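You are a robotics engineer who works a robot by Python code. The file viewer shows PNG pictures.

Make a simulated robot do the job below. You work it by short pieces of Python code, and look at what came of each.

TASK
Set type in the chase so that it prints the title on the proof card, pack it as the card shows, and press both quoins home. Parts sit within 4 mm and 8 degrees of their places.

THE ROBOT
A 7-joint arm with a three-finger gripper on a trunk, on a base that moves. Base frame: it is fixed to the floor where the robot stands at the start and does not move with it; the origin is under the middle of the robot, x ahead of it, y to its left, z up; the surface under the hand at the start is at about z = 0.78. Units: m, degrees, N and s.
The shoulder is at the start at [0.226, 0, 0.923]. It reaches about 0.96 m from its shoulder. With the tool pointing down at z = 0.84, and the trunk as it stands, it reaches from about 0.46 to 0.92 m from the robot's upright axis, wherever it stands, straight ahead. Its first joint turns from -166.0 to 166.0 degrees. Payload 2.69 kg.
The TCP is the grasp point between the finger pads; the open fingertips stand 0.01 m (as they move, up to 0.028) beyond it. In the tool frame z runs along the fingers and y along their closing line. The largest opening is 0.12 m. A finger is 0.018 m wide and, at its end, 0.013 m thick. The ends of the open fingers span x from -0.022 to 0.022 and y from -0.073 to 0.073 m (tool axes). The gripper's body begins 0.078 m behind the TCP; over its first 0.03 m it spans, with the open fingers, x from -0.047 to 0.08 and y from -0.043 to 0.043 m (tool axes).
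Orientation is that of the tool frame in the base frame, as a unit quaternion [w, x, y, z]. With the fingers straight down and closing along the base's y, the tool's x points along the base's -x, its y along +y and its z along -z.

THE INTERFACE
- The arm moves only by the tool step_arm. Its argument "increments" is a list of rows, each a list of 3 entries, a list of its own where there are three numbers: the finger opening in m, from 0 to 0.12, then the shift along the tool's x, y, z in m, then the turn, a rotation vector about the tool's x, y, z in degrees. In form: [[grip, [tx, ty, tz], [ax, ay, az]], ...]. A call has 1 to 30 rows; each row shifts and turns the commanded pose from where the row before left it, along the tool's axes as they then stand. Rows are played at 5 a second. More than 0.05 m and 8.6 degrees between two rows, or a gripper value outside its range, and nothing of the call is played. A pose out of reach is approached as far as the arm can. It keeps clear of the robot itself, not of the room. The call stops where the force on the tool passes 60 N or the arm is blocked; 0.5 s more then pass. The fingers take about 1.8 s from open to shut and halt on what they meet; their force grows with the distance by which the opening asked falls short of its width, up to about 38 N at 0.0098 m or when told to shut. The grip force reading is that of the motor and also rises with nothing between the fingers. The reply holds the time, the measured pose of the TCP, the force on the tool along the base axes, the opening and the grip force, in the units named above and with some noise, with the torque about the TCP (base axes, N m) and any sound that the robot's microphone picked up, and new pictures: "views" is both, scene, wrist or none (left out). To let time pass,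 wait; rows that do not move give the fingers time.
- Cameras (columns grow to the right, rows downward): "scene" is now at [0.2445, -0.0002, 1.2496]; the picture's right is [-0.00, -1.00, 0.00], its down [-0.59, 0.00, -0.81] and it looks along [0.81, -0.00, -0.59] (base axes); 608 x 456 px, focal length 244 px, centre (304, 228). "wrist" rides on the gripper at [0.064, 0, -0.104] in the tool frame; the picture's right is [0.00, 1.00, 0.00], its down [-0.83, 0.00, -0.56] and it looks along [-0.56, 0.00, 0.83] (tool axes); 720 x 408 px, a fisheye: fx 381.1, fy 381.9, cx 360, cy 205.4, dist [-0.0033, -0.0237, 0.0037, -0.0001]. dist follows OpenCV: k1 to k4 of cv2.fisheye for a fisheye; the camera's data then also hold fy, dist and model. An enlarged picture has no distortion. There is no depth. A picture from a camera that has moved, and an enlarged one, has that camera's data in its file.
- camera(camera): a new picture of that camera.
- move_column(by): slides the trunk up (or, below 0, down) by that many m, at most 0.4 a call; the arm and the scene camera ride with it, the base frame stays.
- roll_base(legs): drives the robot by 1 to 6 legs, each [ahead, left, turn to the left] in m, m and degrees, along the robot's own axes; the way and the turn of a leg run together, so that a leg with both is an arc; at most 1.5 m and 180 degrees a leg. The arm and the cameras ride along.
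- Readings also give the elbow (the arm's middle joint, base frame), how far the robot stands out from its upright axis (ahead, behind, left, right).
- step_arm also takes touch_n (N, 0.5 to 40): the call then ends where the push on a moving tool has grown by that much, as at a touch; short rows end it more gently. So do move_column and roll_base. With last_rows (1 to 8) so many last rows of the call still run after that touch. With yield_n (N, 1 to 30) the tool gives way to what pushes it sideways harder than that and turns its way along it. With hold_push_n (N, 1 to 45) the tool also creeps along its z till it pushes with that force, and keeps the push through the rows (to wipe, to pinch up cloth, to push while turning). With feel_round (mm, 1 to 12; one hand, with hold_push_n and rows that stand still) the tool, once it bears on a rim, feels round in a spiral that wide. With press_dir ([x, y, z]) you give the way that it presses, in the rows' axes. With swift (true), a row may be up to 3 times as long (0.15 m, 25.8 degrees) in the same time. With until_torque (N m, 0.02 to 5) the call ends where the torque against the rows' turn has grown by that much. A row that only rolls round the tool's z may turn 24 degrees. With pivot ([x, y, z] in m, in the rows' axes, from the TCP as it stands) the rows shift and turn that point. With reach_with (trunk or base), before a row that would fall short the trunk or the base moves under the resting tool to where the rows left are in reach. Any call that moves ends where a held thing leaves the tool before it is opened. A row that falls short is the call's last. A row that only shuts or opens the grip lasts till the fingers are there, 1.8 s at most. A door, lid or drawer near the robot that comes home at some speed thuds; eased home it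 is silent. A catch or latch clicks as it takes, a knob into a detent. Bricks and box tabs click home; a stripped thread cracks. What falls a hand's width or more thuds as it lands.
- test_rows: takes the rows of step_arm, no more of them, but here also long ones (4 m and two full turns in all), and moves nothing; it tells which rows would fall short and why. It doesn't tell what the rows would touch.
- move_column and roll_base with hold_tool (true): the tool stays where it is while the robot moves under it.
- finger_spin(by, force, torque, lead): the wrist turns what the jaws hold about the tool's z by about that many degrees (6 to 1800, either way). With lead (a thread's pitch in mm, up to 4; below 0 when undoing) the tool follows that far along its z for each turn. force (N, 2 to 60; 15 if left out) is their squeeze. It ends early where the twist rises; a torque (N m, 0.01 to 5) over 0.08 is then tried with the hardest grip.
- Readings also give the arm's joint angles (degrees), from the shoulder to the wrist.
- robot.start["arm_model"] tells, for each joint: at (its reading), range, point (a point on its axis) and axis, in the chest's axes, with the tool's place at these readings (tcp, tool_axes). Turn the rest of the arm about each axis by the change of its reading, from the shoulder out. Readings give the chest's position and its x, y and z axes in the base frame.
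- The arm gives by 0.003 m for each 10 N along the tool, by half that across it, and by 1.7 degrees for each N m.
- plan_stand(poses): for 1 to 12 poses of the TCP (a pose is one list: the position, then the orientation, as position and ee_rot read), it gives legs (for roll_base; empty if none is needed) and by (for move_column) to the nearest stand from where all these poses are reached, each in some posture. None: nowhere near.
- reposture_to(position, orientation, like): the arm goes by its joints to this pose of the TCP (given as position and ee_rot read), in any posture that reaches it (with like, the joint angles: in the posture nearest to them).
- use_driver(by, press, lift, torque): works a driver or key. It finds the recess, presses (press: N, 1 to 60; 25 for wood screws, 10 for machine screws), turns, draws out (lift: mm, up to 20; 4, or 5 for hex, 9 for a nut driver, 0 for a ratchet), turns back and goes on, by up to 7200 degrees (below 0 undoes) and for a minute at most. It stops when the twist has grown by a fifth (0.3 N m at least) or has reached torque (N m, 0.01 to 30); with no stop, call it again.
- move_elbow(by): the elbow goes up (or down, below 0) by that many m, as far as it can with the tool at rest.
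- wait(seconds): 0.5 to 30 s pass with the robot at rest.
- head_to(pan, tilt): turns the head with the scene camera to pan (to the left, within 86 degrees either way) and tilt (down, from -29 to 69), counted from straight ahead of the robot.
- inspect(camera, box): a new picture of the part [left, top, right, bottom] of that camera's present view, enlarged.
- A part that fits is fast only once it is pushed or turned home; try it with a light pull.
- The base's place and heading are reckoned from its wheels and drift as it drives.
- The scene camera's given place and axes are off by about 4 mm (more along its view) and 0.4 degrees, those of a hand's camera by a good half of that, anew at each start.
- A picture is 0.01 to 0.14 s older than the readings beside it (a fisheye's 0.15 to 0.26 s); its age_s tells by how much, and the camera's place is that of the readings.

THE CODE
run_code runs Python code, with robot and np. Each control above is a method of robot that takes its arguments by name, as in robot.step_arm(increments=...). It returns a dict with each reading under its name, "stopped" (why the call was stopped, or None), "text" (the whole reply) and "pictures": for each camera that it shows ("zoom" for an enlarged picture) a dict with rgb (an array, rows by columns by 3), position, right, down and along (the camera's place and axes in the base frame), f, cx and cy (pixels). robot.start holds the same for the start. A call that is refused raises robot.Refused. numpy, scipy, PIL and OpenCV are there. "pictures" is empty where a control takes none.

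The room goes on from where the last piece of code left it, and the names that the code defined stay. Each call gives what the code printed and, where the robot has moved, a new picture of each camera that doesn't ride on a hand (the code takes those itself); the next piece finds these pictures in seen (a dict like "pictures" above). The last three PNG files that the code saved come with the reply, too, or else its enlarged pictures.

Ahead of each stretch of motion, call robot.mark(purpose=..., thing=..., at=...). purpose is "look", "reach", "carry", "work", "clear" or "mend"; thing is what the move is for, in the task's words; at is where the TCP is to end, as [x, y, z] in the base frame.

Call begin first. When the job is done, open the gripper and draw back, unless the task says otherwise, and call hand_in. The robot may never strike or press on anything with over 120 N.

Request:
begin()

```text
The code runs in /workdir/runs/start0.
time_s: 0.0
position: [0.5676, -0.0809, 1.0174]
ee_rot: [0.0, 0.0, 1.0, 0.0]
wrist_force: [-0.6, -0.4, -0.7]
ft_torque: [0.02, 0.01, 0.0]
opening: 0.1198
grasp_force: 0.1
joint angles: [-47.5, 112.3, 52.1, 107.8, 53.8, 115.2, 103.6]
elbow: [0.4625, 0.2247, 1.0788]
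trunk travel left (down, up): [-0.5, 0.113]
robot x, y, heading: [-0.0002, -0.0018, 0.1]
stands out: [0.615, 0.306, 0.306, 0.306]
chest position: [0.1253, 0.0002, 0.922]
chest axes: [[1.0, 0.0, 0.0], [0.0, 1.0, 0.0], [0.0, 0.0, 1.0]]
head pan, tilt: [-0.1, 36.0]
at 0 s; pictures: scene
```

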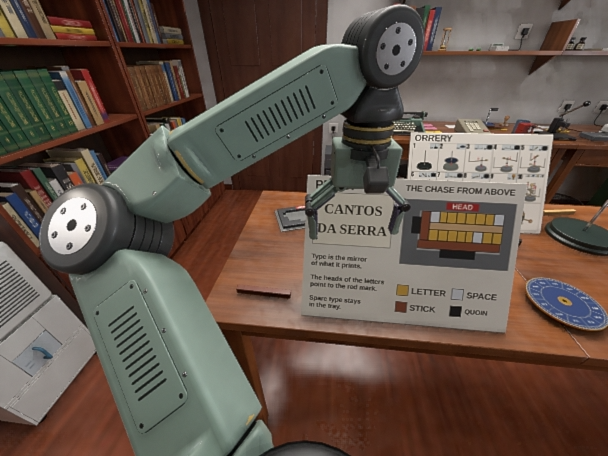

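```python
from PIL import Image
print(robot.start.keys())
print(robot.start['arm_model'])
def save(p,name): Image.fromarray(np.asarray(p['rgb']).astype(np.uint8)).save(name)
r=robot.inspect(camera='scene',box=[295,165,535,345]); save(r['pictures']['zoom'],'a.png')
print(r['text'])
r=robot.camera(camera='wrist'); save(r['pictures']['wrist'],'b.png')
print(r['text']); print({k:v for k,v in r['pictures']['wrist'].items() if k!='rgb'})
```

```text
dict_keys(['stopped', 'text', 'time_s', 'position', 'ee_rot', 'wrist_force', 'ft_torque', 'opening', 'grasp_force', 'joint angles', 'elbow', 'trunk travel left (down, up)', 'robot x, y, heading', 'stands out', 'chest position', 'chest axes', 'head pan, tilt', 'pictures', 'arm_model'])
{'at': [-47.49, 112.27, 52.08, 107.8, 53.78, 115.16, 103.61], 'range': [[-164.0, 164.0], [-66.0, 124.0], [-147.0, 147.0], [2.0, 147.0], [-164.0, 164.0], [-115.0, 115.0], [-172.0, 172.0]], 'point': [[0.1, 0.0, 0.1], [0.1, 0.0, 0.0], [0.1675, 0.0737, 0.0409], [0.3401, 0.2207, 0.1565], [0.3902, 0.1347, 0.2244], [0.4422, -0.0806, 0.3286], [0.4422, -0.0807, 0.2586]], 'axis': [[0.0, 0.0, -1.0], [0.7371, -0.6758, 0.0], [0.6254, 0.6822, 0.3789], [0.655, -0.195, -0.73], [0.2126, -0.8796, 0.4256], [0.972, 0.2349, -0.0001], [0.0001, -0.0005, -1.0]], 'slides': [False, False, False, False, False, False, False], 'tcp': [0.4422, -0.0807, 0.0932], 'tool_axes': [[-1.0, 0.0005, -0.0001], [0.0005, 1.0, -0.0005], [0.0001, -0.0005, -1.0]]}
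2.53 times; it has an f, cx and cy of its own
taken
{'position': array([ 0.504 , -0.0818,  1.1195]), 'right': array([-4.9e-03,  1.0e+00,  9.0e-04]), 'down': array([0.8317, 0.0036, 0.5552]), 'along': array([ 0.5552,  0.0036, -0.8317]), 'f': 381.1, 'cx': 360.0, 'cy': 205.4, 'fy': 381.9, 'dist': array([-0.0033, -0.0237,  0.0037, -0.0001]), 'model': 'fisheye', 'age_s': 0.229}
at 0 s; pictures: a.png, b.png
```

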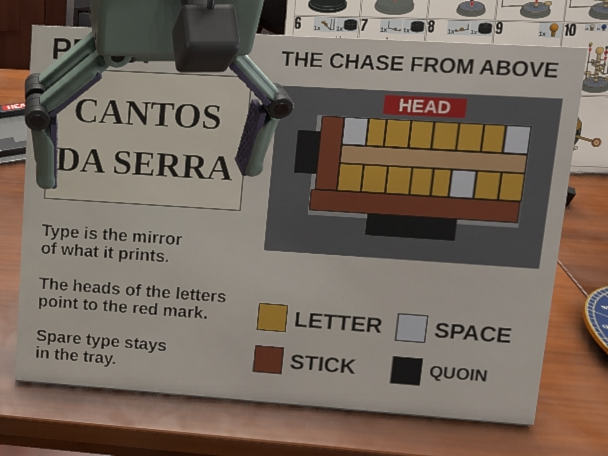

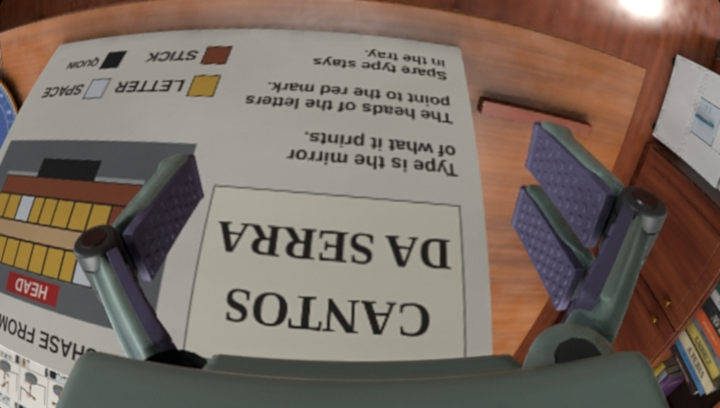

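```python
r=robot.inspect(camera='scene',box=[398,185,522,278]); save(r['pictures']['zoom'],'a.png')
r=robot.inspect(camera='scene',box=[240,175,340,250]); save(r['pictures']['zoom'],'b.png')
r=robot.inspect(camera='scene',box=[408,100,608,250]); save(r['pictures']['zoom'],'c.png')
print({k:v for k,v in robot.start['pictures']['scene'].items() if k!='rgb'})
```

```text
{'position': array([ 2.4450e-01, -2.0000e-04,  1.2496e+00]), 'right': array([-0.0014, -1.    ,  0.    ]), 'down': array([-5.877e-01,  8.000e-04, -8.090e-01]), 'along': array([ 0.809 , -0.0012, -0.5877]), 'f': 244.1, 'cx': 304.0, 'cy': 228.0, 'age_s': 0.023}
at 0 s; pictures: a.png, b.png, c.png
```

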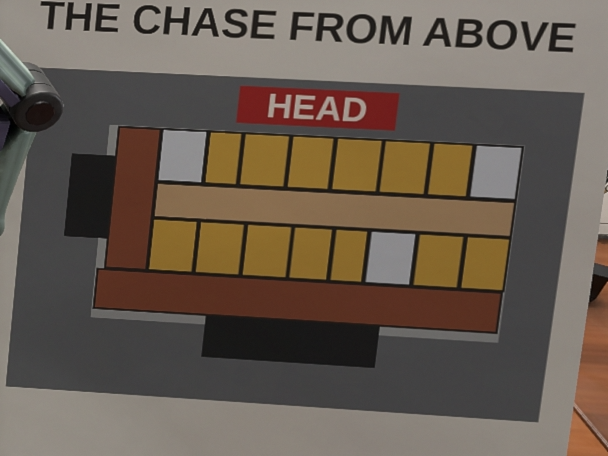

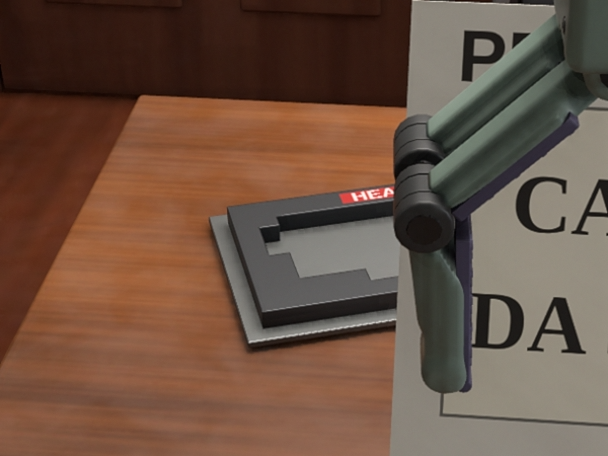

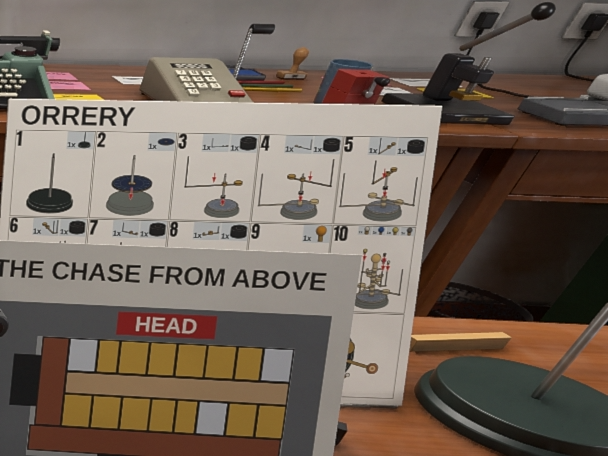

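```python
robot.mark(purpose='look',thing='table with the chase and the type tray',at=[0.5676,-0.0809,1.0174])
r=robot.head_to(pan=-45,tilt=32); save(r['pictures']['scene'],'a.png'); P_r=r['pictures']['scene']
print({k:v for k,v in P_r.items() if k!='rgb'})
r=robot.inspect(camera='scene',box=[200,130,420,295]); save(r['pictures']['zoom'],'b.png')
```

```text
{'position': array([ 0.2202, -0.064 ,  1.2558]), 'right': array([-0.7062, -0.708 ,  0.    ]), 'down': array([-0.3755,  0.3746, -0.8477]), 'along': array([ 0.6002, -0.5987, -0.5304]), 'f': 244.1, 'cx': 304.0, 'cy': 228.0, 'age_s': 0.044}
at 2 s; pictures: scene, a.png, b.png
```

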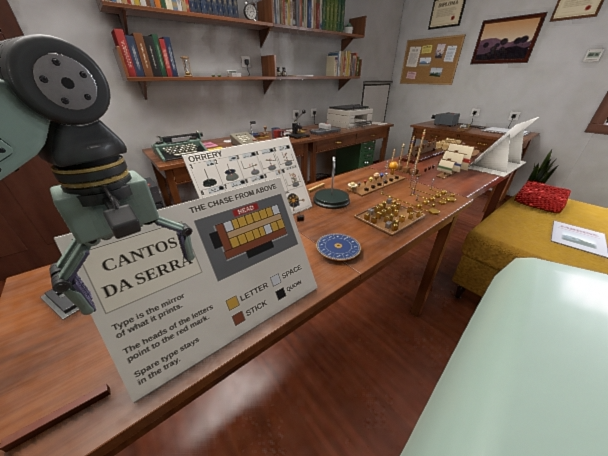

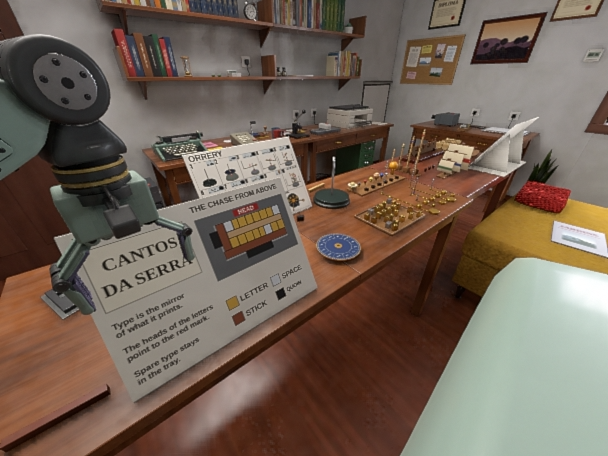

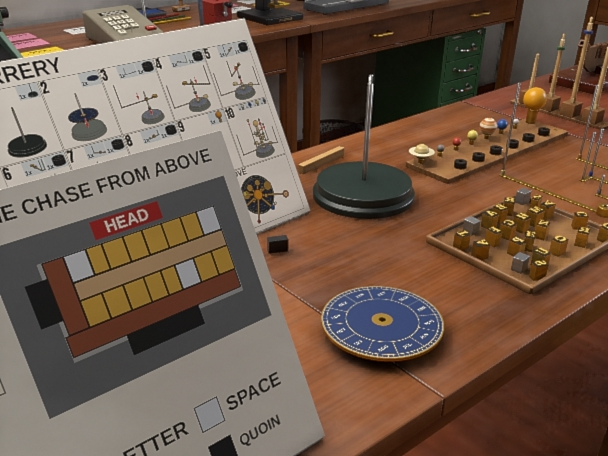

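```python
import cv2
def ray(p,u,v):
    if p.get('model')=='fisheye':
        K=np.array([[p['f'],0,p['cx']],[0,p['fy'],p['cy']],[0,0,1.]])
        x,y=cv2.fisheye.undistortPoints(np.array([[[u,v]]],float),K,np.array(p['dist'],float))[0,0]
    else:
        x=(u-p['cx'])/p['f']; y=(v-p['cy'])/p.get('fy',p['f'])
    d=np.array(p['along'])+x*np.array(p['right'])+y*np.array(p['down'])
    return d/np.linalg.norm(d)
def onz(p,u,v,z=0.78):
    d=ray(p,u,v); o=np.array(p['position']); return o+d*(z-o[2])/d[2]
def proj(p,X):
    X=np.asarray(X,float)-np.array(p['position'])
    c=np.array([X@p['right'],X@p['down'],X@p['along']])
    if p.get('model')=='fisheye':
        K=np.array([[p['f'],0,p['cx']],[0,p['fy'],p['cy']],[0,0,1.]])
        return cv2.fisheye.distortPoints(np.array([[[c[0]/c[2],c[1]/c[2]]]]),K,np.array(p['dist'],float))[0,0]
    return np.array([p['cx']+p['f']*c[0]/c[2],p['cy']+p.get('fy',p['f'])*c[1]/c[2]])
np.set_printoptions(precision=4,suppress=True,linewidth=160)
Z=r['pictures']['zoom']
for n,uv in dict(quoin=(278,250),reg1=(299,172),reg2=(343,158),tray1=(427,240),tray2=(530,293),tray3=(525,187),base=(363,195),disc=(382,325),edge1=(310,456),edge2=(608,310)).items(): print(n,onz(Z,*uv))
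S0=robot.start['pictures']['scene']
for n,uv in dict(c1=(302,314),c2=(505,333),t1=(206,323),t2=(263,191),t3=(600,362),s1=(237,292),s2=(290,297),ch=(281,232),ch2=(274,210)).items(): print(n,onz(S0,*uv))
r=robot.inspect(camera='scene',box=[345,165,465,255]); save(r['pictures']['zoom'],'a.png')
r=robot.inspect(camera='scene',box=[400,105,560,225]); save(r['pictures']['zoom'],'b.png')
r=robot.inspect(camera='scene',box=[270,160,370,235]); save(r['pictures']['zoom'],'c.png')
```

```text
quoin [ 0.8067 -0.6305  0.78  ]
reg1 [ 0.9733 -0.8437  0.78  ]
reg2 [ 0.9605 -0.945   0.78  ]
tray1 [ 0.6762 -0.8016  0.78  ]
tray2 [ 0.5048 -0.7807  0.78  ]
tray3 [ 0.6658 -1.0652  0.78  ]
base [ 0.8361 -0.8514  0.78  ]
disc [ 0.5947 -0.595   0.78  ]
edge1 [ 0.5154 -0.388   0.78  ]
edge2 [ 0.4195 -0.8137  0.78  ]
c1 [0.5684 0.0037 0.78  ]
c2 [ 0.5231 -0.4139  0.78  ]
t1 [0.5467 0.2082 0.78  ]
t2 [1.1516 0.1681 0.78  ]
t3 [ 0.4651 -0.5524  0.78  ]
s1 [0.6293 0.1604 0.78  ]
s2 [0.6143 0.0322 0.78  ]
ch [0.8692 0.0725 0.78  ]
ch2 [1.0027 0.108  0.78  ]
at 2 s; pictures: a.png, b.png, c.png
```

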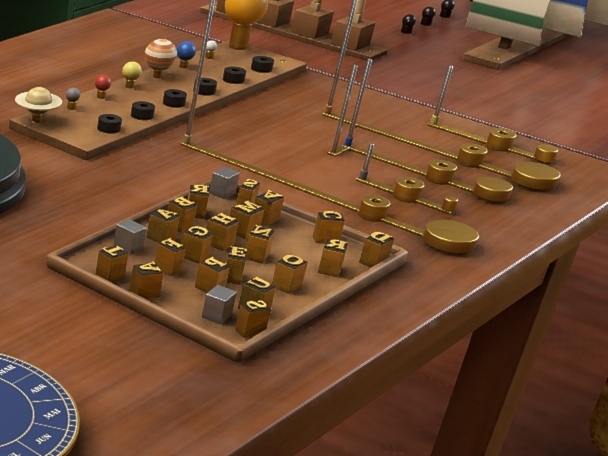

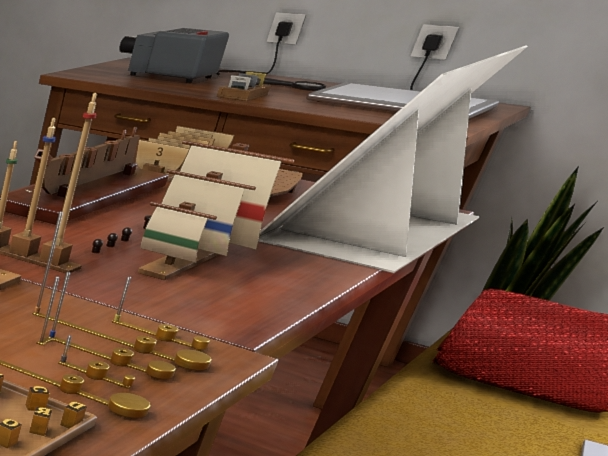

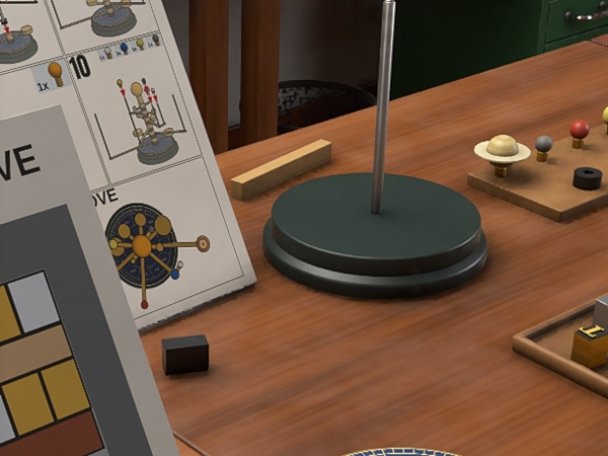

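```python
def tri(obs):
    A=np.zeros((3,3)); b=np.zeros(3)
    for p,u,v in obs:
        d=ray(p,u,v); M=np.eye(3)-np.outer(d,d); A+=M; b+=M@np.array(p['position'])
    X=np.linalg.solve(A,b)
    return X,[np.round(proj(p,X)-[u,v],1) for p,u,v in obs]
W0=robot.camera(camera='wrist')['pictures']['wrist']
print('card BL',tri([(S0,302,314),(P_r,134,402),(W0,462,46)]))
print('card BR',tri([(S0,505,333),(P_r,317,288),(W0,60,44)]))
print('card TR',tri([(S0,528,183),(P_r,280,177)]))
print('card TL',tri([(S0,307,175),(P_r,54,237)]))
print('proof corner',tri([(S0,390,248),(P_r,202,273),(W0,215,186)]))
print('orrery card TR',tri([(S0,553,134),(P_r,289,137)]))
print('stick end',tri([(S0,290,294),(P_r,108,388),(W0,479,105)]))
r=robot.inspect(camera='wrist',box=[460,70,620,160]); save(r['pictures']['zoom'],'a.png')
r=robot.inspect(camera='scene',box=[0,360,130,456]); save(r['pictures']['zoom'],'b.png')
```

```text
card BL (array([0.5551, 0.0035, 0.7976]), [array([0.1, 0.5]), array([-1.9,  0.1]), array([-2.4, -0.7])])
card BR (array([ 0.5208, -0.4108,  0.7823]), [array([-0.2,  0.4]), array([-0.3,  0.6]), array([-1.9,  1.2])])
card TR (array([ 0.6771, -0.4346,  1.0413]), [array([-0.1,  0.6]), array([-0.1, -0.4])])
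card TL (array([ 0.7465, -0.0076,  1.0294]), [array([ 0. , -0.3]), array([0.2, 0.4])])
proof corner (array([ 0.6226, -0.1759,  0.922 ]), [array([-0.3,  0.9]), array([-1.1,  0.2]), array([-3.9,  1.6])])
orrery card TR (array([ 1.0671, -0.8141,  1.027 ]), [array([-0.2,  0.9]), array([-0.2, -0.6])])
stick end (array([0.611 , 0.0292, 0.7943]), [array([1.1, 0.2]), array([-1.1,  1. ]), array([0.8, 1. ])])
at 2 s; pictures: a.png, b.png
```

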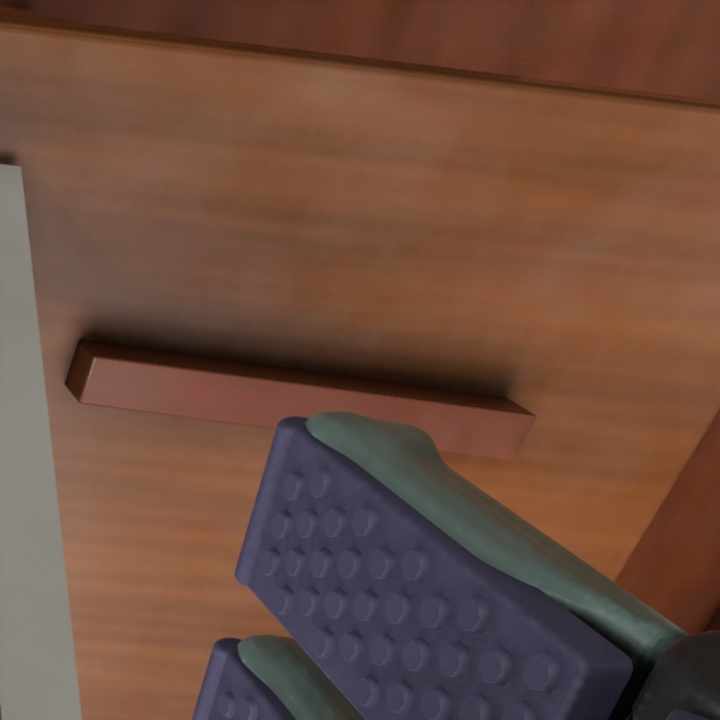

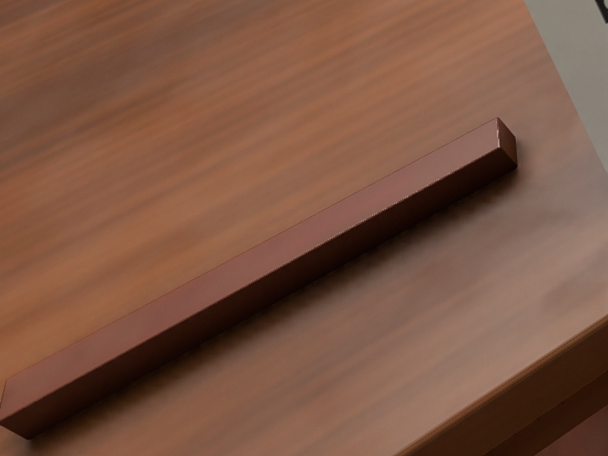

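```python
def show(r,keys=('stopped','position','ee_rot','wrist_force','ft_torque','opening','grasp_force','joint angles','elbow','robot x, y, heading','chest position')):
    print(' | '.join(f"{k}: {r.get(k)}" for k in keys))
robot.mark(purpose='look',thing='the room beside the table, and the chase behind the card',at=[0.5676,-0.0809,1.127])
r=robot.move_column(by=0.11); show(r); print(r['trunk travel left (down, up)'])
r=robot.head_to(pan=-70,tilt=50); P1=r['pictures']['scene']; save(P1,'a.png')
r=robot.head_to(pan=55,tilt=50); P2=r['pictures']['scene']; save(P2,'b.png'); show(r)
```

```text
stopped: None | position: [0.569, -0.0799, 1.1254] | ee_rot: [0.0, 0.0, 1.0, 0.0] | wrist_force: [0.6, 0.6, -0.5] | ft_torque: [-0.01, 0.0, 0.02] | opening: 0.1198 | grasp_force: 0.1 | joint angles: [-47.5, 112.2, 52.1, 107.7, 53.8, 115.2, 103.7] | elbow: [0.468, 0.2195, 1.1877] | robot x, y, heading: [-0.0002, -0.0018, 0.1] | chest position: [0.1268, 0.0011, 1.0324]
[-0.61, 0.003]
stopped: None | position: [0.5691, -0.0805, 1.1254] | ee_rot: [0.0, 0.0, 1.0, 0.0] | wrist_force: [0.6, 0.6, -0.3] | ft_torque: [-0.01, 0.03, 0.02] | opening: 0.1198 | grasp_force: 0.1 | joint angles: [-47.5, 112.3, 52.0, 107.7, 53.8, 115.3, 103.7] | elbow: [0.468, 0.2195, 1.1877] | robot x, y, heading: [-0.0002, -0.0018, 0.1] | chest position: [0.1266, 0.0011, 1.0325]
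at 7 s; pictures: scene, a.png, b.png
```

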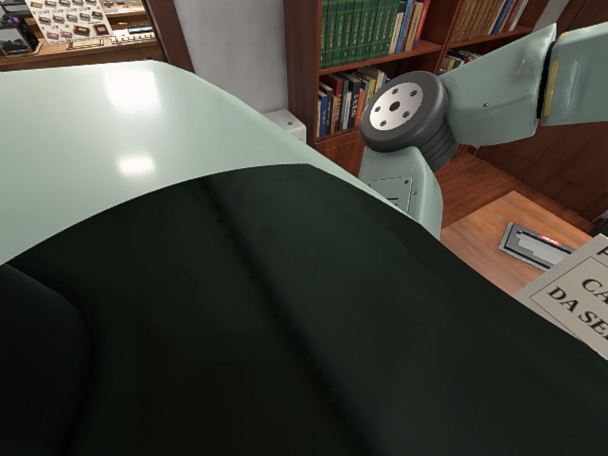

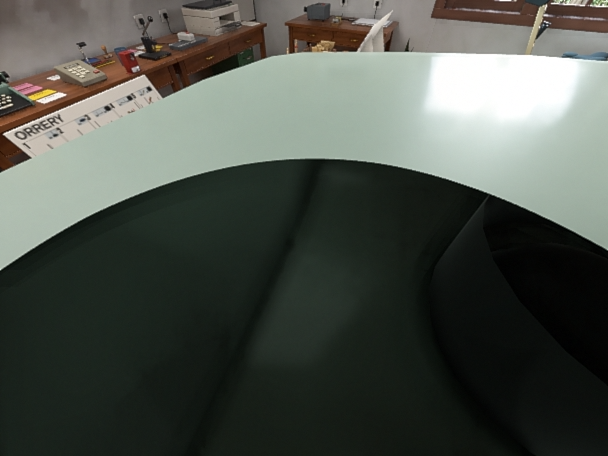

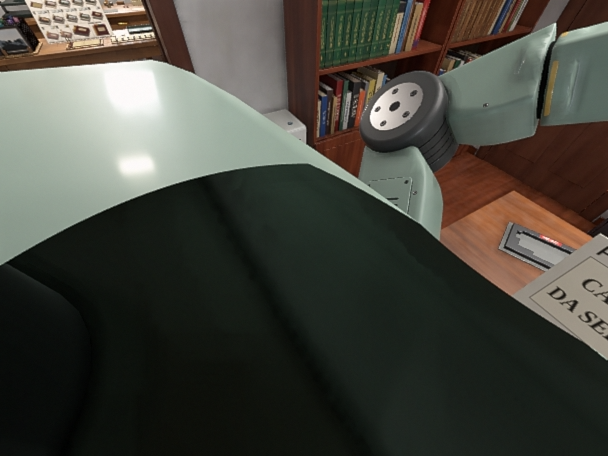

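```python
r=robot.head_to(pan=0,tilt=45); P3=r['pictures']['scene']; show(r)
r=robot.inspect(camera='scene',box=[260,140,380,230]); save(r['pictures']['zoom'],'a.png')
W1=robot.camera(camera='wrist')['pictures']['wrist']; save(W1,'b.png')
```

```text
stopped: None | position: [0.5691, -0.0805, 1.1255] | ee_rot: [0.0, 0.0, 1.0, 0.0] | wrist_force: [0.4, 0.1, 1.4] | ft_torque: [0.0, -0.02, 0.03] | opening: 0.1198 | grasp_force: 0.1 | joint angles: [-47.5, 112.3, 52.0, 107.7, 53.8, 115.3, 103.7] | elbow: [0.468, 0.2195, 1.1877] | robot x, y, heading: [-0.0002, -0.0018, 0.1] | chest position: [0.1266, 0.0011, 1.0325]
at 9 s; pictures: scene, a.png, b.png
```

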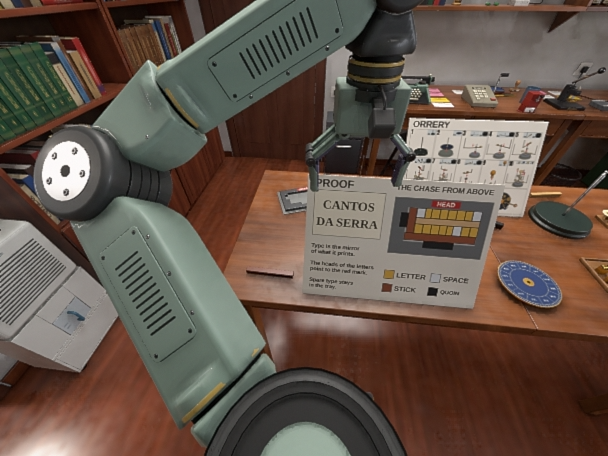

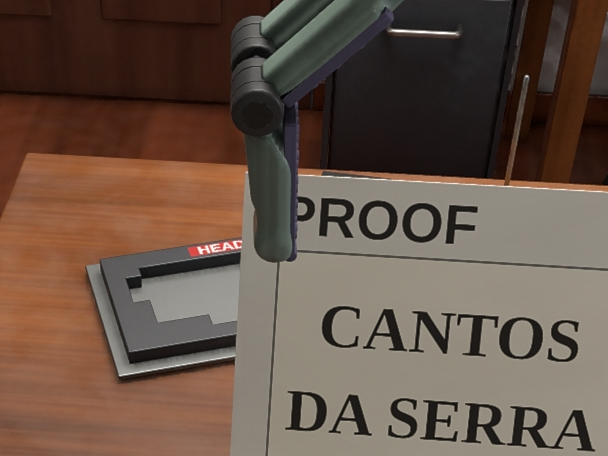

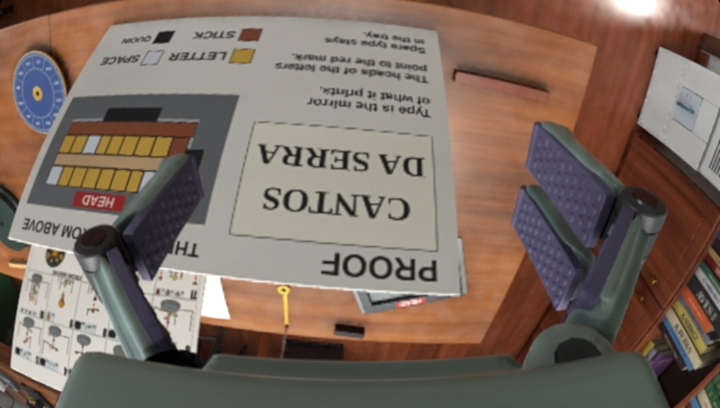

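```python
print(onz(W1,350,331,0.79), onz(W1,284,290,0.785))
robot.mark(purpose='look',thing='chase behind the proof card',at=[0.71,0.09,1.125])
r=robot.roll_base(legs=[[0.14,0.25,-7]]); show(r); P4=r['pictures']['scene']
W2=robot.camera(camera='wrist')['pictures']['wrist']; save(W2,'b.png')
```

```text
[ 1.0793 -0.0979  0.79  ] [ 0.975  -0.2096  0.785 ]
stopped: None | position: [0.7103, 0.0804, 1.1262] | ee_rot: [0.0, 0.066, 0.998, 0.001] | wrist_force: [0.8, 0.8, 1.2] | ft_torque: [-0.01, -0.01, 0.0] | opening: 0.1198 | grasp_force: 0.0 | joint angles: [-47.4, 112.3, 52.0, 107.7, 53.7, 115.2, 103.6] | elbow: [0.6499, 0.3924, 1.1895] | robot x, y, heading: [0.1592, 0.2375, -7.8] | chest position: [0.2832, 0.2204, 1.032]
at 11 s; pictures: scene, b.png
```

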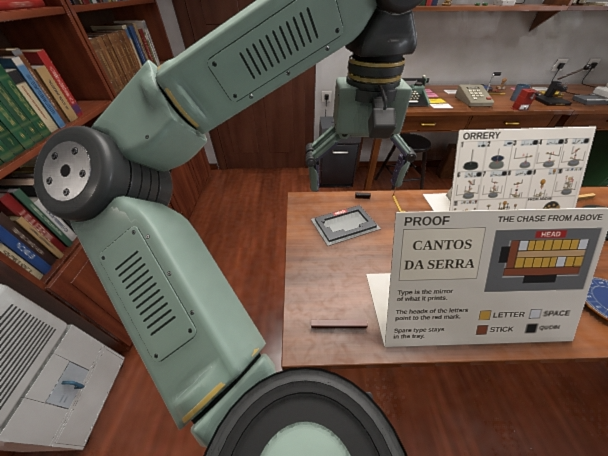

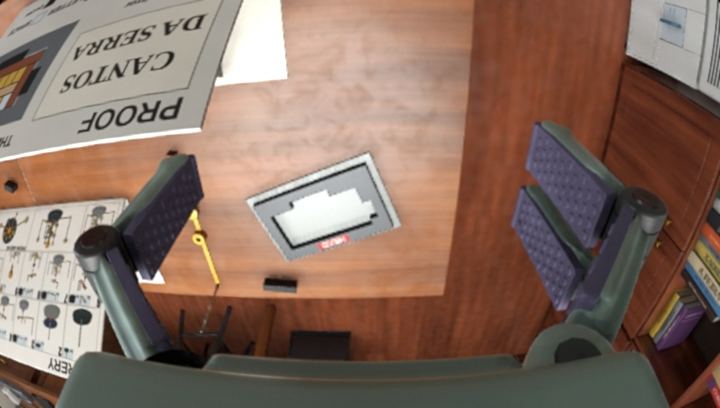

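```python
Zs=robot.inspect(camera='scene',box=[298,180,398,255])['pictures']['zoom']; save(Zs,'a.png')
Zw=robot.inspect(camera='wrist',box=[240,130,410,300])['pictures']['zoom']; save(Zw,'b.png')
Zw2=robot.inspect(camera='wrist',box=[130,110,250,230])['pictures']['zoom']; save(Zw2,'c.png')
for z in (Zs,Zw,Zw2): print({k:v for k,v in z.items() if k!='rgb'}, z['rgb'].shape)
```

```text
{'position': array([0.3937, 0.2051, 1.3456]), 'right': array([-0.1311, -0.9914, -0.0001]), 'down': array([-0.7006,  0.0927, -0.7075]), 'along': array([ 0.7014, -0.0927, -0.7068]), 'f': 1484.4, 'cx': 36.5, 'cy': 291.8, 'age_s': 0.029} (456, 608, 3)
{'position': array([0.6463, 0.0905, 1.2303]), 'right': array([ 0.1283,  0.9917, -0.0012]), 'down': array([ 0.8249, -0.1061,  0.5552]), 'along': array([ 0.5506, -0.0722, -0.8317]), 'f': 1533.4, 'cx': 512.0, 'cy': 317.7, 'age_s': 0.236} (720, 720, 3)
{'position': array([0.6463, 0.0905, 1.2303]), 'right': array([ 0.1283,  0.9917, -0.0012]), 'down': array([ 0.8249, -0.1061,  0.5552]), 'along': array([ 0.5506, -0.0722, -0.8317]), 'f': 1736.6, 'cx': 1236.6, 'cy': 551.5, 'age_s': 0.236} (720, 720, 3)
at 11 s; pictures: a.png, b.png, c.png
```

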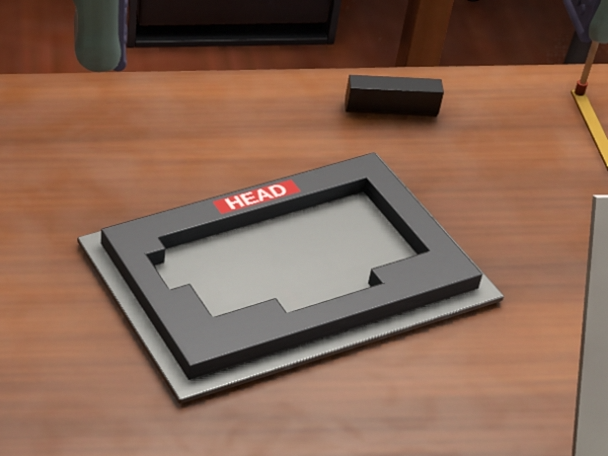

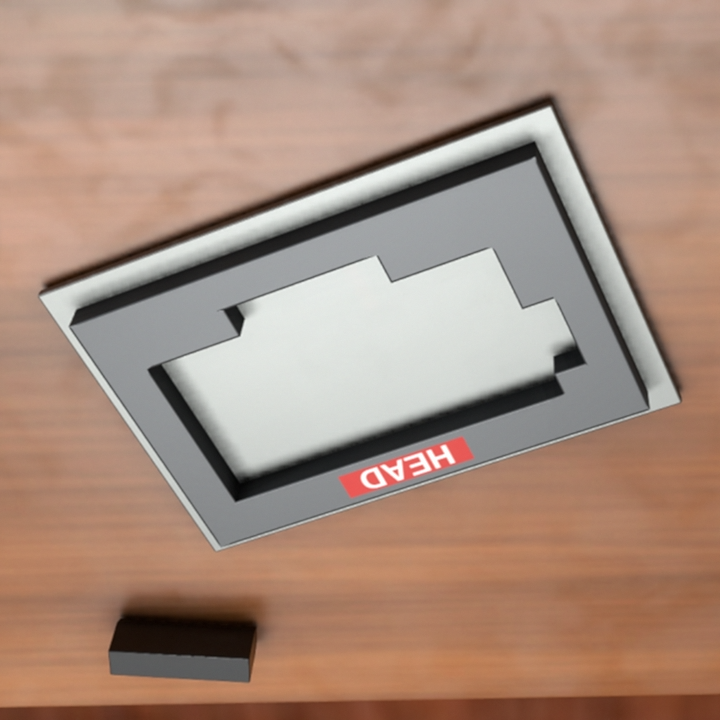

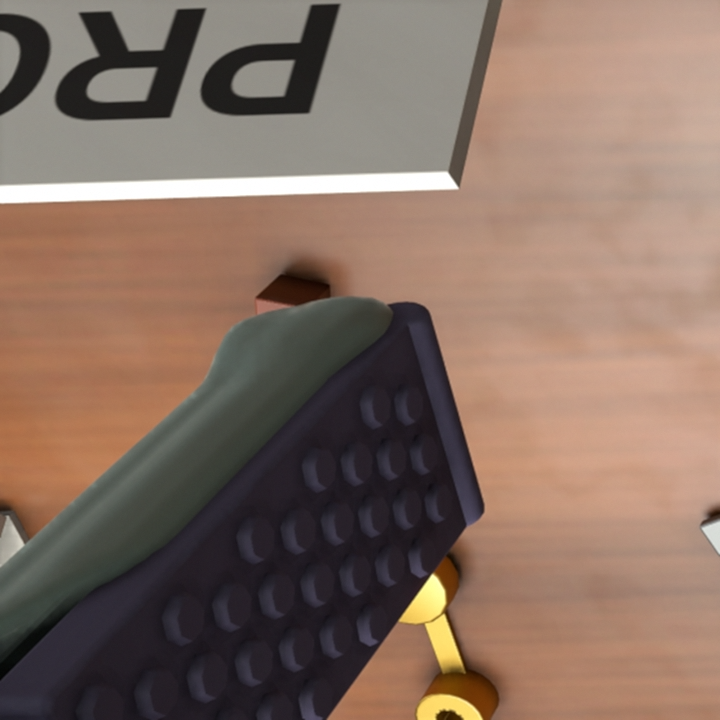

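```python
C={ # top-face corners: scene zoom, wrist zoom
'oHL':((101,229),(649,409)),'oHR':((376,153),(219,545)),'oFR':((483,275),(70,324)),'oFL':((191,364),(536,156)),
'iHR':((366,178),(235,501)),'iFR':((431,250),(148,368)),'iFL':((213,317),(492,248)),'iHL':((160,237),(562,393)),
'q1a':((276,298),(392,281)),'q1b':((287,312),(377,256)),'q1c':((382,283),(222,309)),'q1d':((370,268),(239,335)),
'q2a':((190,285),(523,308)),'q2b':((169,290),(555,298)),'q2c':((146,254),(585,363)),'q2d':((166,249),(555,374)),
'pFL':((181,399),(551,105)),'pFR':((503,296),(39,294)),'pHL':((78,237),(681,401))}
XC={}
for k,(a,b) in C.items():
    X,e=tri([(Zs,*a),(Zw,*b)]); XC[k]=X; print(k,X,e)
print('short stick',onz(Zw2,285,275,0.78),onz(Zw2,257,299,0.794))
print('quoin',tri([(Zs,349,75),(Zw,250,682)]),tri([(Zs,442,79),(Zw,110,674)]))
```

```text
oHL [0.9657 0.0954 0.8123] [array([-0.8, -0.5]), array([-1.2, -0.8])]
oHR [ 1.0042 -0.0647  0.8156] [array([-3.3, -0.7]), array([-4.9, -1.3])]
oFR [ 0.9086 -0.0938  0.8089] [array([-4.2, -0. ]), array([-6.4, -0.4])]
oFL [0.8639 0.0684 0.8132] [array([-1.8, -0.7]), array([-2.8, -1.2])]
iHR [ 0.9873 -0.0549  0.8127] [array([-2.6, -0.5]), array([-3.8, -1. ])]
iFR [ 0.9263 -0.071   0.8131] [array([-4. , -0.4]), array([-6.1, -0.9])]
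iFL [0.8964 0.0503 0.8102] [array([-1.9, -0.8]), array([-2.9, -1.3])]
iHL [0.9529 0.0665 0.815 ] [array([-1.5, -0.8]), array([-2.3, -1.3])]
q1a [0.9032 0.0166 0.8125] [array([-2.3, -0.7]), array([-3.5, -1.3])]
q1b [0.894  0.0132 0.8112] [array([-2.5, -0.7]), array([-3.7, -1.3])]
q1c [ 0.9085 -0.0409  0.8102] [array([-2. , -0.2]), array([-2.9, -0.5])]
q1d [ 0.9178 -0.037   0.8124] [array([-1.9, -0.3]), array([-2.8, -0.6])]
q2a [0.92   0.0572 0.8107] [array([-2. , -0.9]), array([-3. , -1.5])]
q2b [0.9177 0.0683 0.8106] [array([-1.4, -0.7]), array([-2.2, -1.1])]
q2c [0.9433 0.0755 0.8127] [array([-1.2, -0.7]), array([-1.9, -1.1])]
q2d [0.9465 0.0647 0.8123] [array([-2. , -1.1]), array([-3.1, -1.8])]
pFL [0.854  0.0744 0.7996] [array([-1.8, -0.7]), array([-2.8, -1.2])]
pFR [ 0.9023 -0.105   0.7982] [array([-3.7,  0.1]), array([-5.5, -0.2])]
pHL [0.9703 0.1068 0.8037] [array([-0.7, -0.4]), array([-1.1, -0.7])]
short stick [ 0.8172 -0.2027  0.78  ] [ 0.8178 -0.2044  0.794 ]
quoin (array([ 1.0669, -0.0662,  0.8231]), [array([-2.9, -1. ]), array([-4.2, -1.7])]) (array([ 1.0595, -0.12  ,  0.82  ]), [array([-3.8, -0.3]), array([-5.6, -0.8])])
at 11 s; pictures: none, as the robot has not moved
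```

```python
Zc=robot.inspect(camera='scene',box=[484,218,608,300])['pictures']['zoom']; save(Zc,'a.png'); print(Zc['rgb'].shape,Zc['f'])
Zst=robot.inspect(camera='scene',box=[290,290,390,365])['pictures']['zoom']; save(Zst,'b.png')
for z in (0.792,0.796,0.80):
  for nm,p,i in (('scene',Zs,0),('wrist',Zw,1)):
    P={k:onz(p,*v[i],z) for k,v in C.items()}
    ex=(P['oFR']-P['oFL'])+(P['oHR']-P['oHL']); ex/=np.linalg.norm(ex); ey=np.cross([0,0,1],ex)
    o=P['iHR']
    print(z,nm,'origin',o,'ang',np.degrees(np.arctan2(ey[1],ey[0])))
    print('   ',{k:tuple(np.round([1000*(v-o)@ex,1000*(v-o)@ey],1).tolist()) for k,v in P.items() if k[0]!='p'})
```

```text
(456, 608, 3) 1197.1
0.792 scene origin [ 1.0096 -0.0663  0.792 ] ang 14.323003809259992
    {'oHL': (-157.8, 16.9), 'oHR': (17.0, 17.2), 'oFR': (16.9, -92.2), 'oFL': (-156.0, -91.9), 'iHR': (0.0, 0.0), 'iFR': (1.7, -65.2), 'iFL': (-130.9, -66.6), 'iHL': (-130.4, -1.1), 'q1a': (-93.9, -66.4), 'q1b': (-93.5, -77.6), 'q1c': (-36.4, -77.4), 'q1d': (-36.3, -65.1), 'q2a': (-131.6, -40.8), 'q2b': (-143.6, -40.1), 'q2c': (-143.2, -10.5), 'q2d': (-131.5, -10.9)}
0.792 wrist origin [ 1.0049 -0.0607  0.792 ] ang 14.725261796455728
    {'oHL': (-157.5, 17.4), 'oHR': (16.0, 17.2), 'oFR': (15.3, -92.2), 'oFL': (-157.5, -92.4), 'iHR': (0.0, 0.0), 'iFR': (-0.3, -65.8), 'iFL': (-131.2, -65.8), 'iHL': (-131.2, -1.0), 'q1a': (-94.9, -66.5), 'q1b': (-94.3, -77.4), 'q1c': (-36.2, -78.0), 'q1d': (-36.5, -66.3), 'q2a': (-131.9, -39.7), 'q2b': (-143.5, -39.4), 'q2c': (-143.4, -10.1), 'q2d': (-132.0, -9.7)}
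0.796 scene origin [ 1.0051 -0.0643  0.796 ] ang 14.323003809259982
    {'oHL': (-156.7, 16.8), 'oHR': (16.8, 17.1), 'oFR': (16.7, -91.6), 'oFL': (-154.9, -91.3), 'iHR': (0.0, 0.0), 'iFR': (1.7, -64.8), 'iFL': (-130.0, -66.1), 'iHL': (-129.5, -1.0), 'q1a': (-93.3, -65.9), 'q1b': (-92.9, -77.1), 'q1c': (-36.1, -76.9), 'q1d': (-36.1, -64.6), 'q2a': (-130.7, -40.6), 'q2b': (-142.5, -39.8), 'q2c': (-142.2, -10.4), 'q2d': (-130.5, -10.9)}
0.796 wrist origin [ 1.0017 -0.0594  0.796 ] ang 14.725261796455746
    {'oHL': (-156.1, 17.2), 'oHR': (15.8, 17.1), 'oFR': (15.2, -91.4), 'oFL': (-156.1, -91.5), 'iHR': (0.0, 0.0), 'iFR': (-0.3, -65.2), 'iFL': (-130.0, -65.2), 'iHL': (-130.1, -1.0), 'q1a': (-94.0, -65.9), 'q1b': (-93.5, -76.7), 'q1c': (-35.9, -77.3), 'q1d': (-36.2, -65.7), 'q2a': (-130.7, -39.4), 'q2b': (-142.2, -39.1), 'q2c': (-142.1, -10.0), 'q2d': (-130.7, -9.6)}
0.8 scene origin [ 1.0007 -0.0623  0.8   ] ang 14.323003809260008
    {'oHL': (-155.5, 16.7), 'oHR': (16.7, 17.0), 'oFR': (16.6, -90.9), 'oFL': (-153.8, -90.6), 'iHR': (0.0, 0.0), 'iFR': (1.7, -64.3), 'iFL': (-129.0, -65.6), 'iHL': (-128.5, -1.0), 'q1a': (-92.6, -65.5), 'q1b': (-92.2, -76.5), 'q1c': (-35.8, -76.3), 'q1d': (-35.8, -64.2), 'q2a': (-129.7, -40.3), 'q2b': (-141.5, -39.5), 'q2c': (-141.1, -10.3), 'q2d': (-129.6, -10.8)}
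0.8 wrist origin [ 0.9984 -0.058   0.8   ] ang 14.725261796455742
    {'oHL': (-154.7, 17.0), 'oHR': (15.7, 16.9), 'oFR': (15.1, -90.5), 'oFL': (-154.6, -90.7), 'iHR': (0.0, 0.0), 'iFR': (-0.3, -64.6), 'iFL': (-128.8, -64.6), 'iHL': (-128.9, -0.9), 'q1a': (-93.1, -65.3), 'q1b': (-92.6, -76.0), 'q1c': (-35.5, -76.6), 'q1d': (-35.9, -65.1), 'q2a': (-129.5, -39.0), 'q2b': (-140.9, -38.7), 'q2c': (-140.8, -10.0), 'q2d': (-129.5, -9.5)}
at 11 s; pictures: a.png, b.png
```

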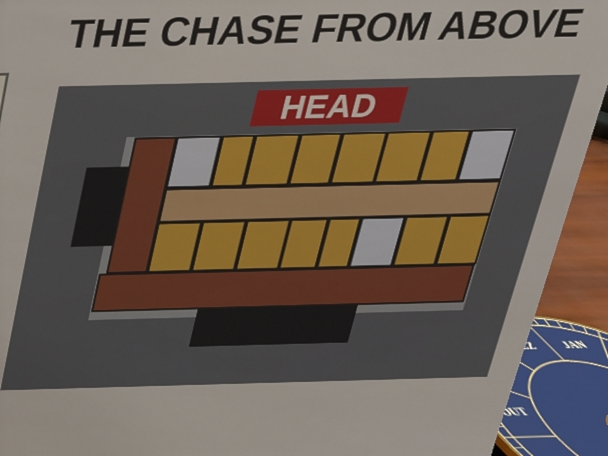

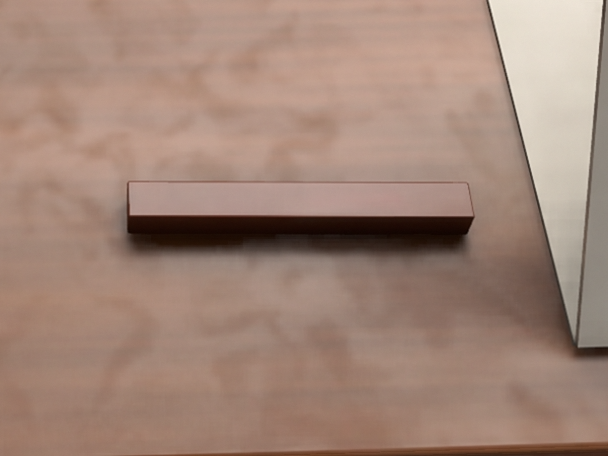

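```python
src=np.float32([[59,86.5],[579.5,74.5],[488,376.5],[1,390]]); S=6
dst=np.float32([[0,0],[172*S,0],[172*S,108*S],[0,108*S]])
H=cv2.getPerspectiveTransform(src,dst)
im=cv2.warpPerspective(np.asarray(Zc['rgb']).astype(np.uint8),H,(172*S,108*S),flags=cv2.INTER_CUBIC)
Image.fromarray(im).save('a.png')
from scipy.signal import find_peaks
g=im.astype(float).sum(2)
for y in (25,53,67):
    l=g[int((y-2)*S):int((y+2)*S)].mean(0); pk,_=find_peaks(-l,prominence=40); print('y',y,np.round(pk/S-156,1))
for x in (33,60,100,150):
    l=g[:,int((x-1.5)*S):int((x+1.5)*S)].mean(1); pk,_=find_peaks(-l,prominence=25); print('x',x,np.round(pk/S-17,1))
for z in (0.792,0.794,0.796,0.80):
    a,b,c,d=[onz(Zst,*uv,z) for uv in ((128,181),(470,183),(474,216),(128,216))]
    print(z,np.linalg.norm(a-b),np.linalg.norm(c-d),np.linalg.norm(a-d), d, onz(Zst,128,233,0.78), c, onz(Zst,468,234,0.78))
```

```text
y 25 [-127.3 -113.5  -98.5  -87.3  -72.2  -58.2  -43.3  -28.3  -15.2   -0.3   15.3]
y 53 [-141.2 -113.5  -98.5  -83.5  -68.5  -55.7  -44.5  -29.3  -14.3   -0.5   15.2]
y 67 [-129.7   -1.2   15.2]
x 33 [ 1.2 48.3 62.  90.3]
x 60 [-16.7   1.   14.5  18.5  30.5  48.5  62.   90.3]
x 100 [-12.7  -6.2  -4.    1.   11.2  18.5  30.7  48.5  75.7  90.3]
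x 150 [-16.8   1.   16.7  18.7  30.7  48.5  62.   90.3]
0.792 0.13097758507980808 0.1304167188505154 0.013565446730743561 [0.6274 0.1579 0.792 ] [0.626  0.1579 0.78  ] [0.6103 0.0286 0.792 ] [0.6086 0.0293 0.78  ]
0.794 0.13050440016261228 0.12994556018414793 0.013516438613941707 [0.6266 0.1581 0.794 ] [0.626  0.1579 0.78  ] [0.6095 0.0293 0.794 ] [0.6086 0.0293 0.78  ]
0.796 0.1300312152454164 0.1294744015177805 0.01346743049713986 [0.6257 0.1583 0.796 ] [0.626  0.1579 0.78  ] [0.6088 0.0299 0.796 ] [0.6086 0.0293 0.78  ]
0.8 0.12908484541102477 0.12853208418504553 0.013369414263536265 [0.624  0.1586 0.8   ] [0.626  0.1579 0.78  ] [0.6072 0.0312 0.8   ] [0.6086 0.0293 0.78  ]
at 11 s; pictures: a.png
```

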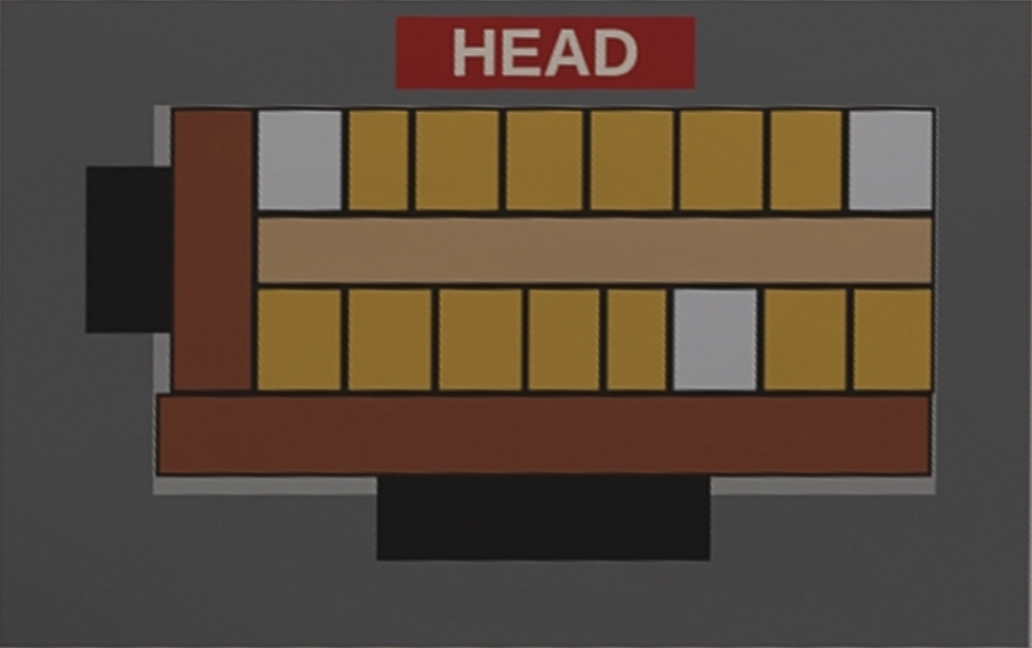

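```python
robot.mark(purpose='reach',thing='type in the tray',at=[0.595,-0.78,1.126])
r=robot.roll_base(legs=[[0,-0.87,0]]); show(r); P5=r['pictures']['scene']
W3=robot.camera(camera='wrist')['pictures']['wrist']; save(W3,'b.png')
```

```text
stopped: None | position: [0.5999, -0.769, 1.1272] | ee_rot: [-0.001, 0.063, 0.998, 0.0] | wrist_force: [0.3, -0.8, -0.7] | ft_torque: [0.02, -0.05, 0.01] | opening: 0.1198 | grasp_force: 0.2 | joint angles: [-47.4, 112.3, 52.0, 107.7, 53.8, 115.3, 103.6] | elbow: [0.5343, -0.4575, 1.1879] | robot x, y, heading: [0.0477, -0.62, -7.4] | chest position: [0.1708, -0.6357, 1.0321]
at 18 s; pictures: scene, b.png
```

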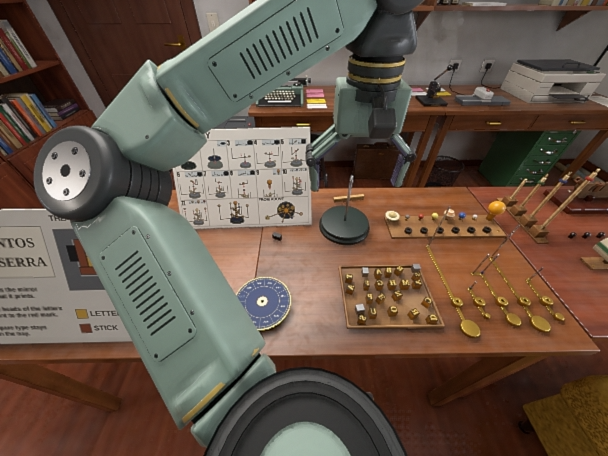

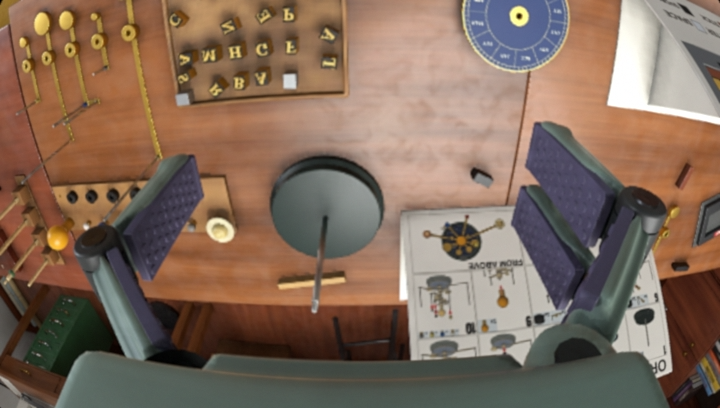

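```python
Zt=robot.inspect(camera='scene',box=[335,252,447,336])['pictures']['zoom']
Image.fromarray(np.asarray(Zt['rgb']).astype(np.uint8)).resize((1216,912),Image.BICUBIC).save('a.png')
Zw3=robot.inspect(camera='wrist',box=[160,0,360,120])['pictures']['zoom']; save(Zw3,'b.png')
Zr=robot.inspect(camera='scene',box=[262,170,382,260])['pictures']['zoom']; save(Zr,'c.png')
print(Zt['f'],Zw3['f'],Zw3['rgb'].shape)
```

```text
1325.4 1088.2 (720, 720, 3)
at 18 s; pictures: a.png, b.png, c.png
```

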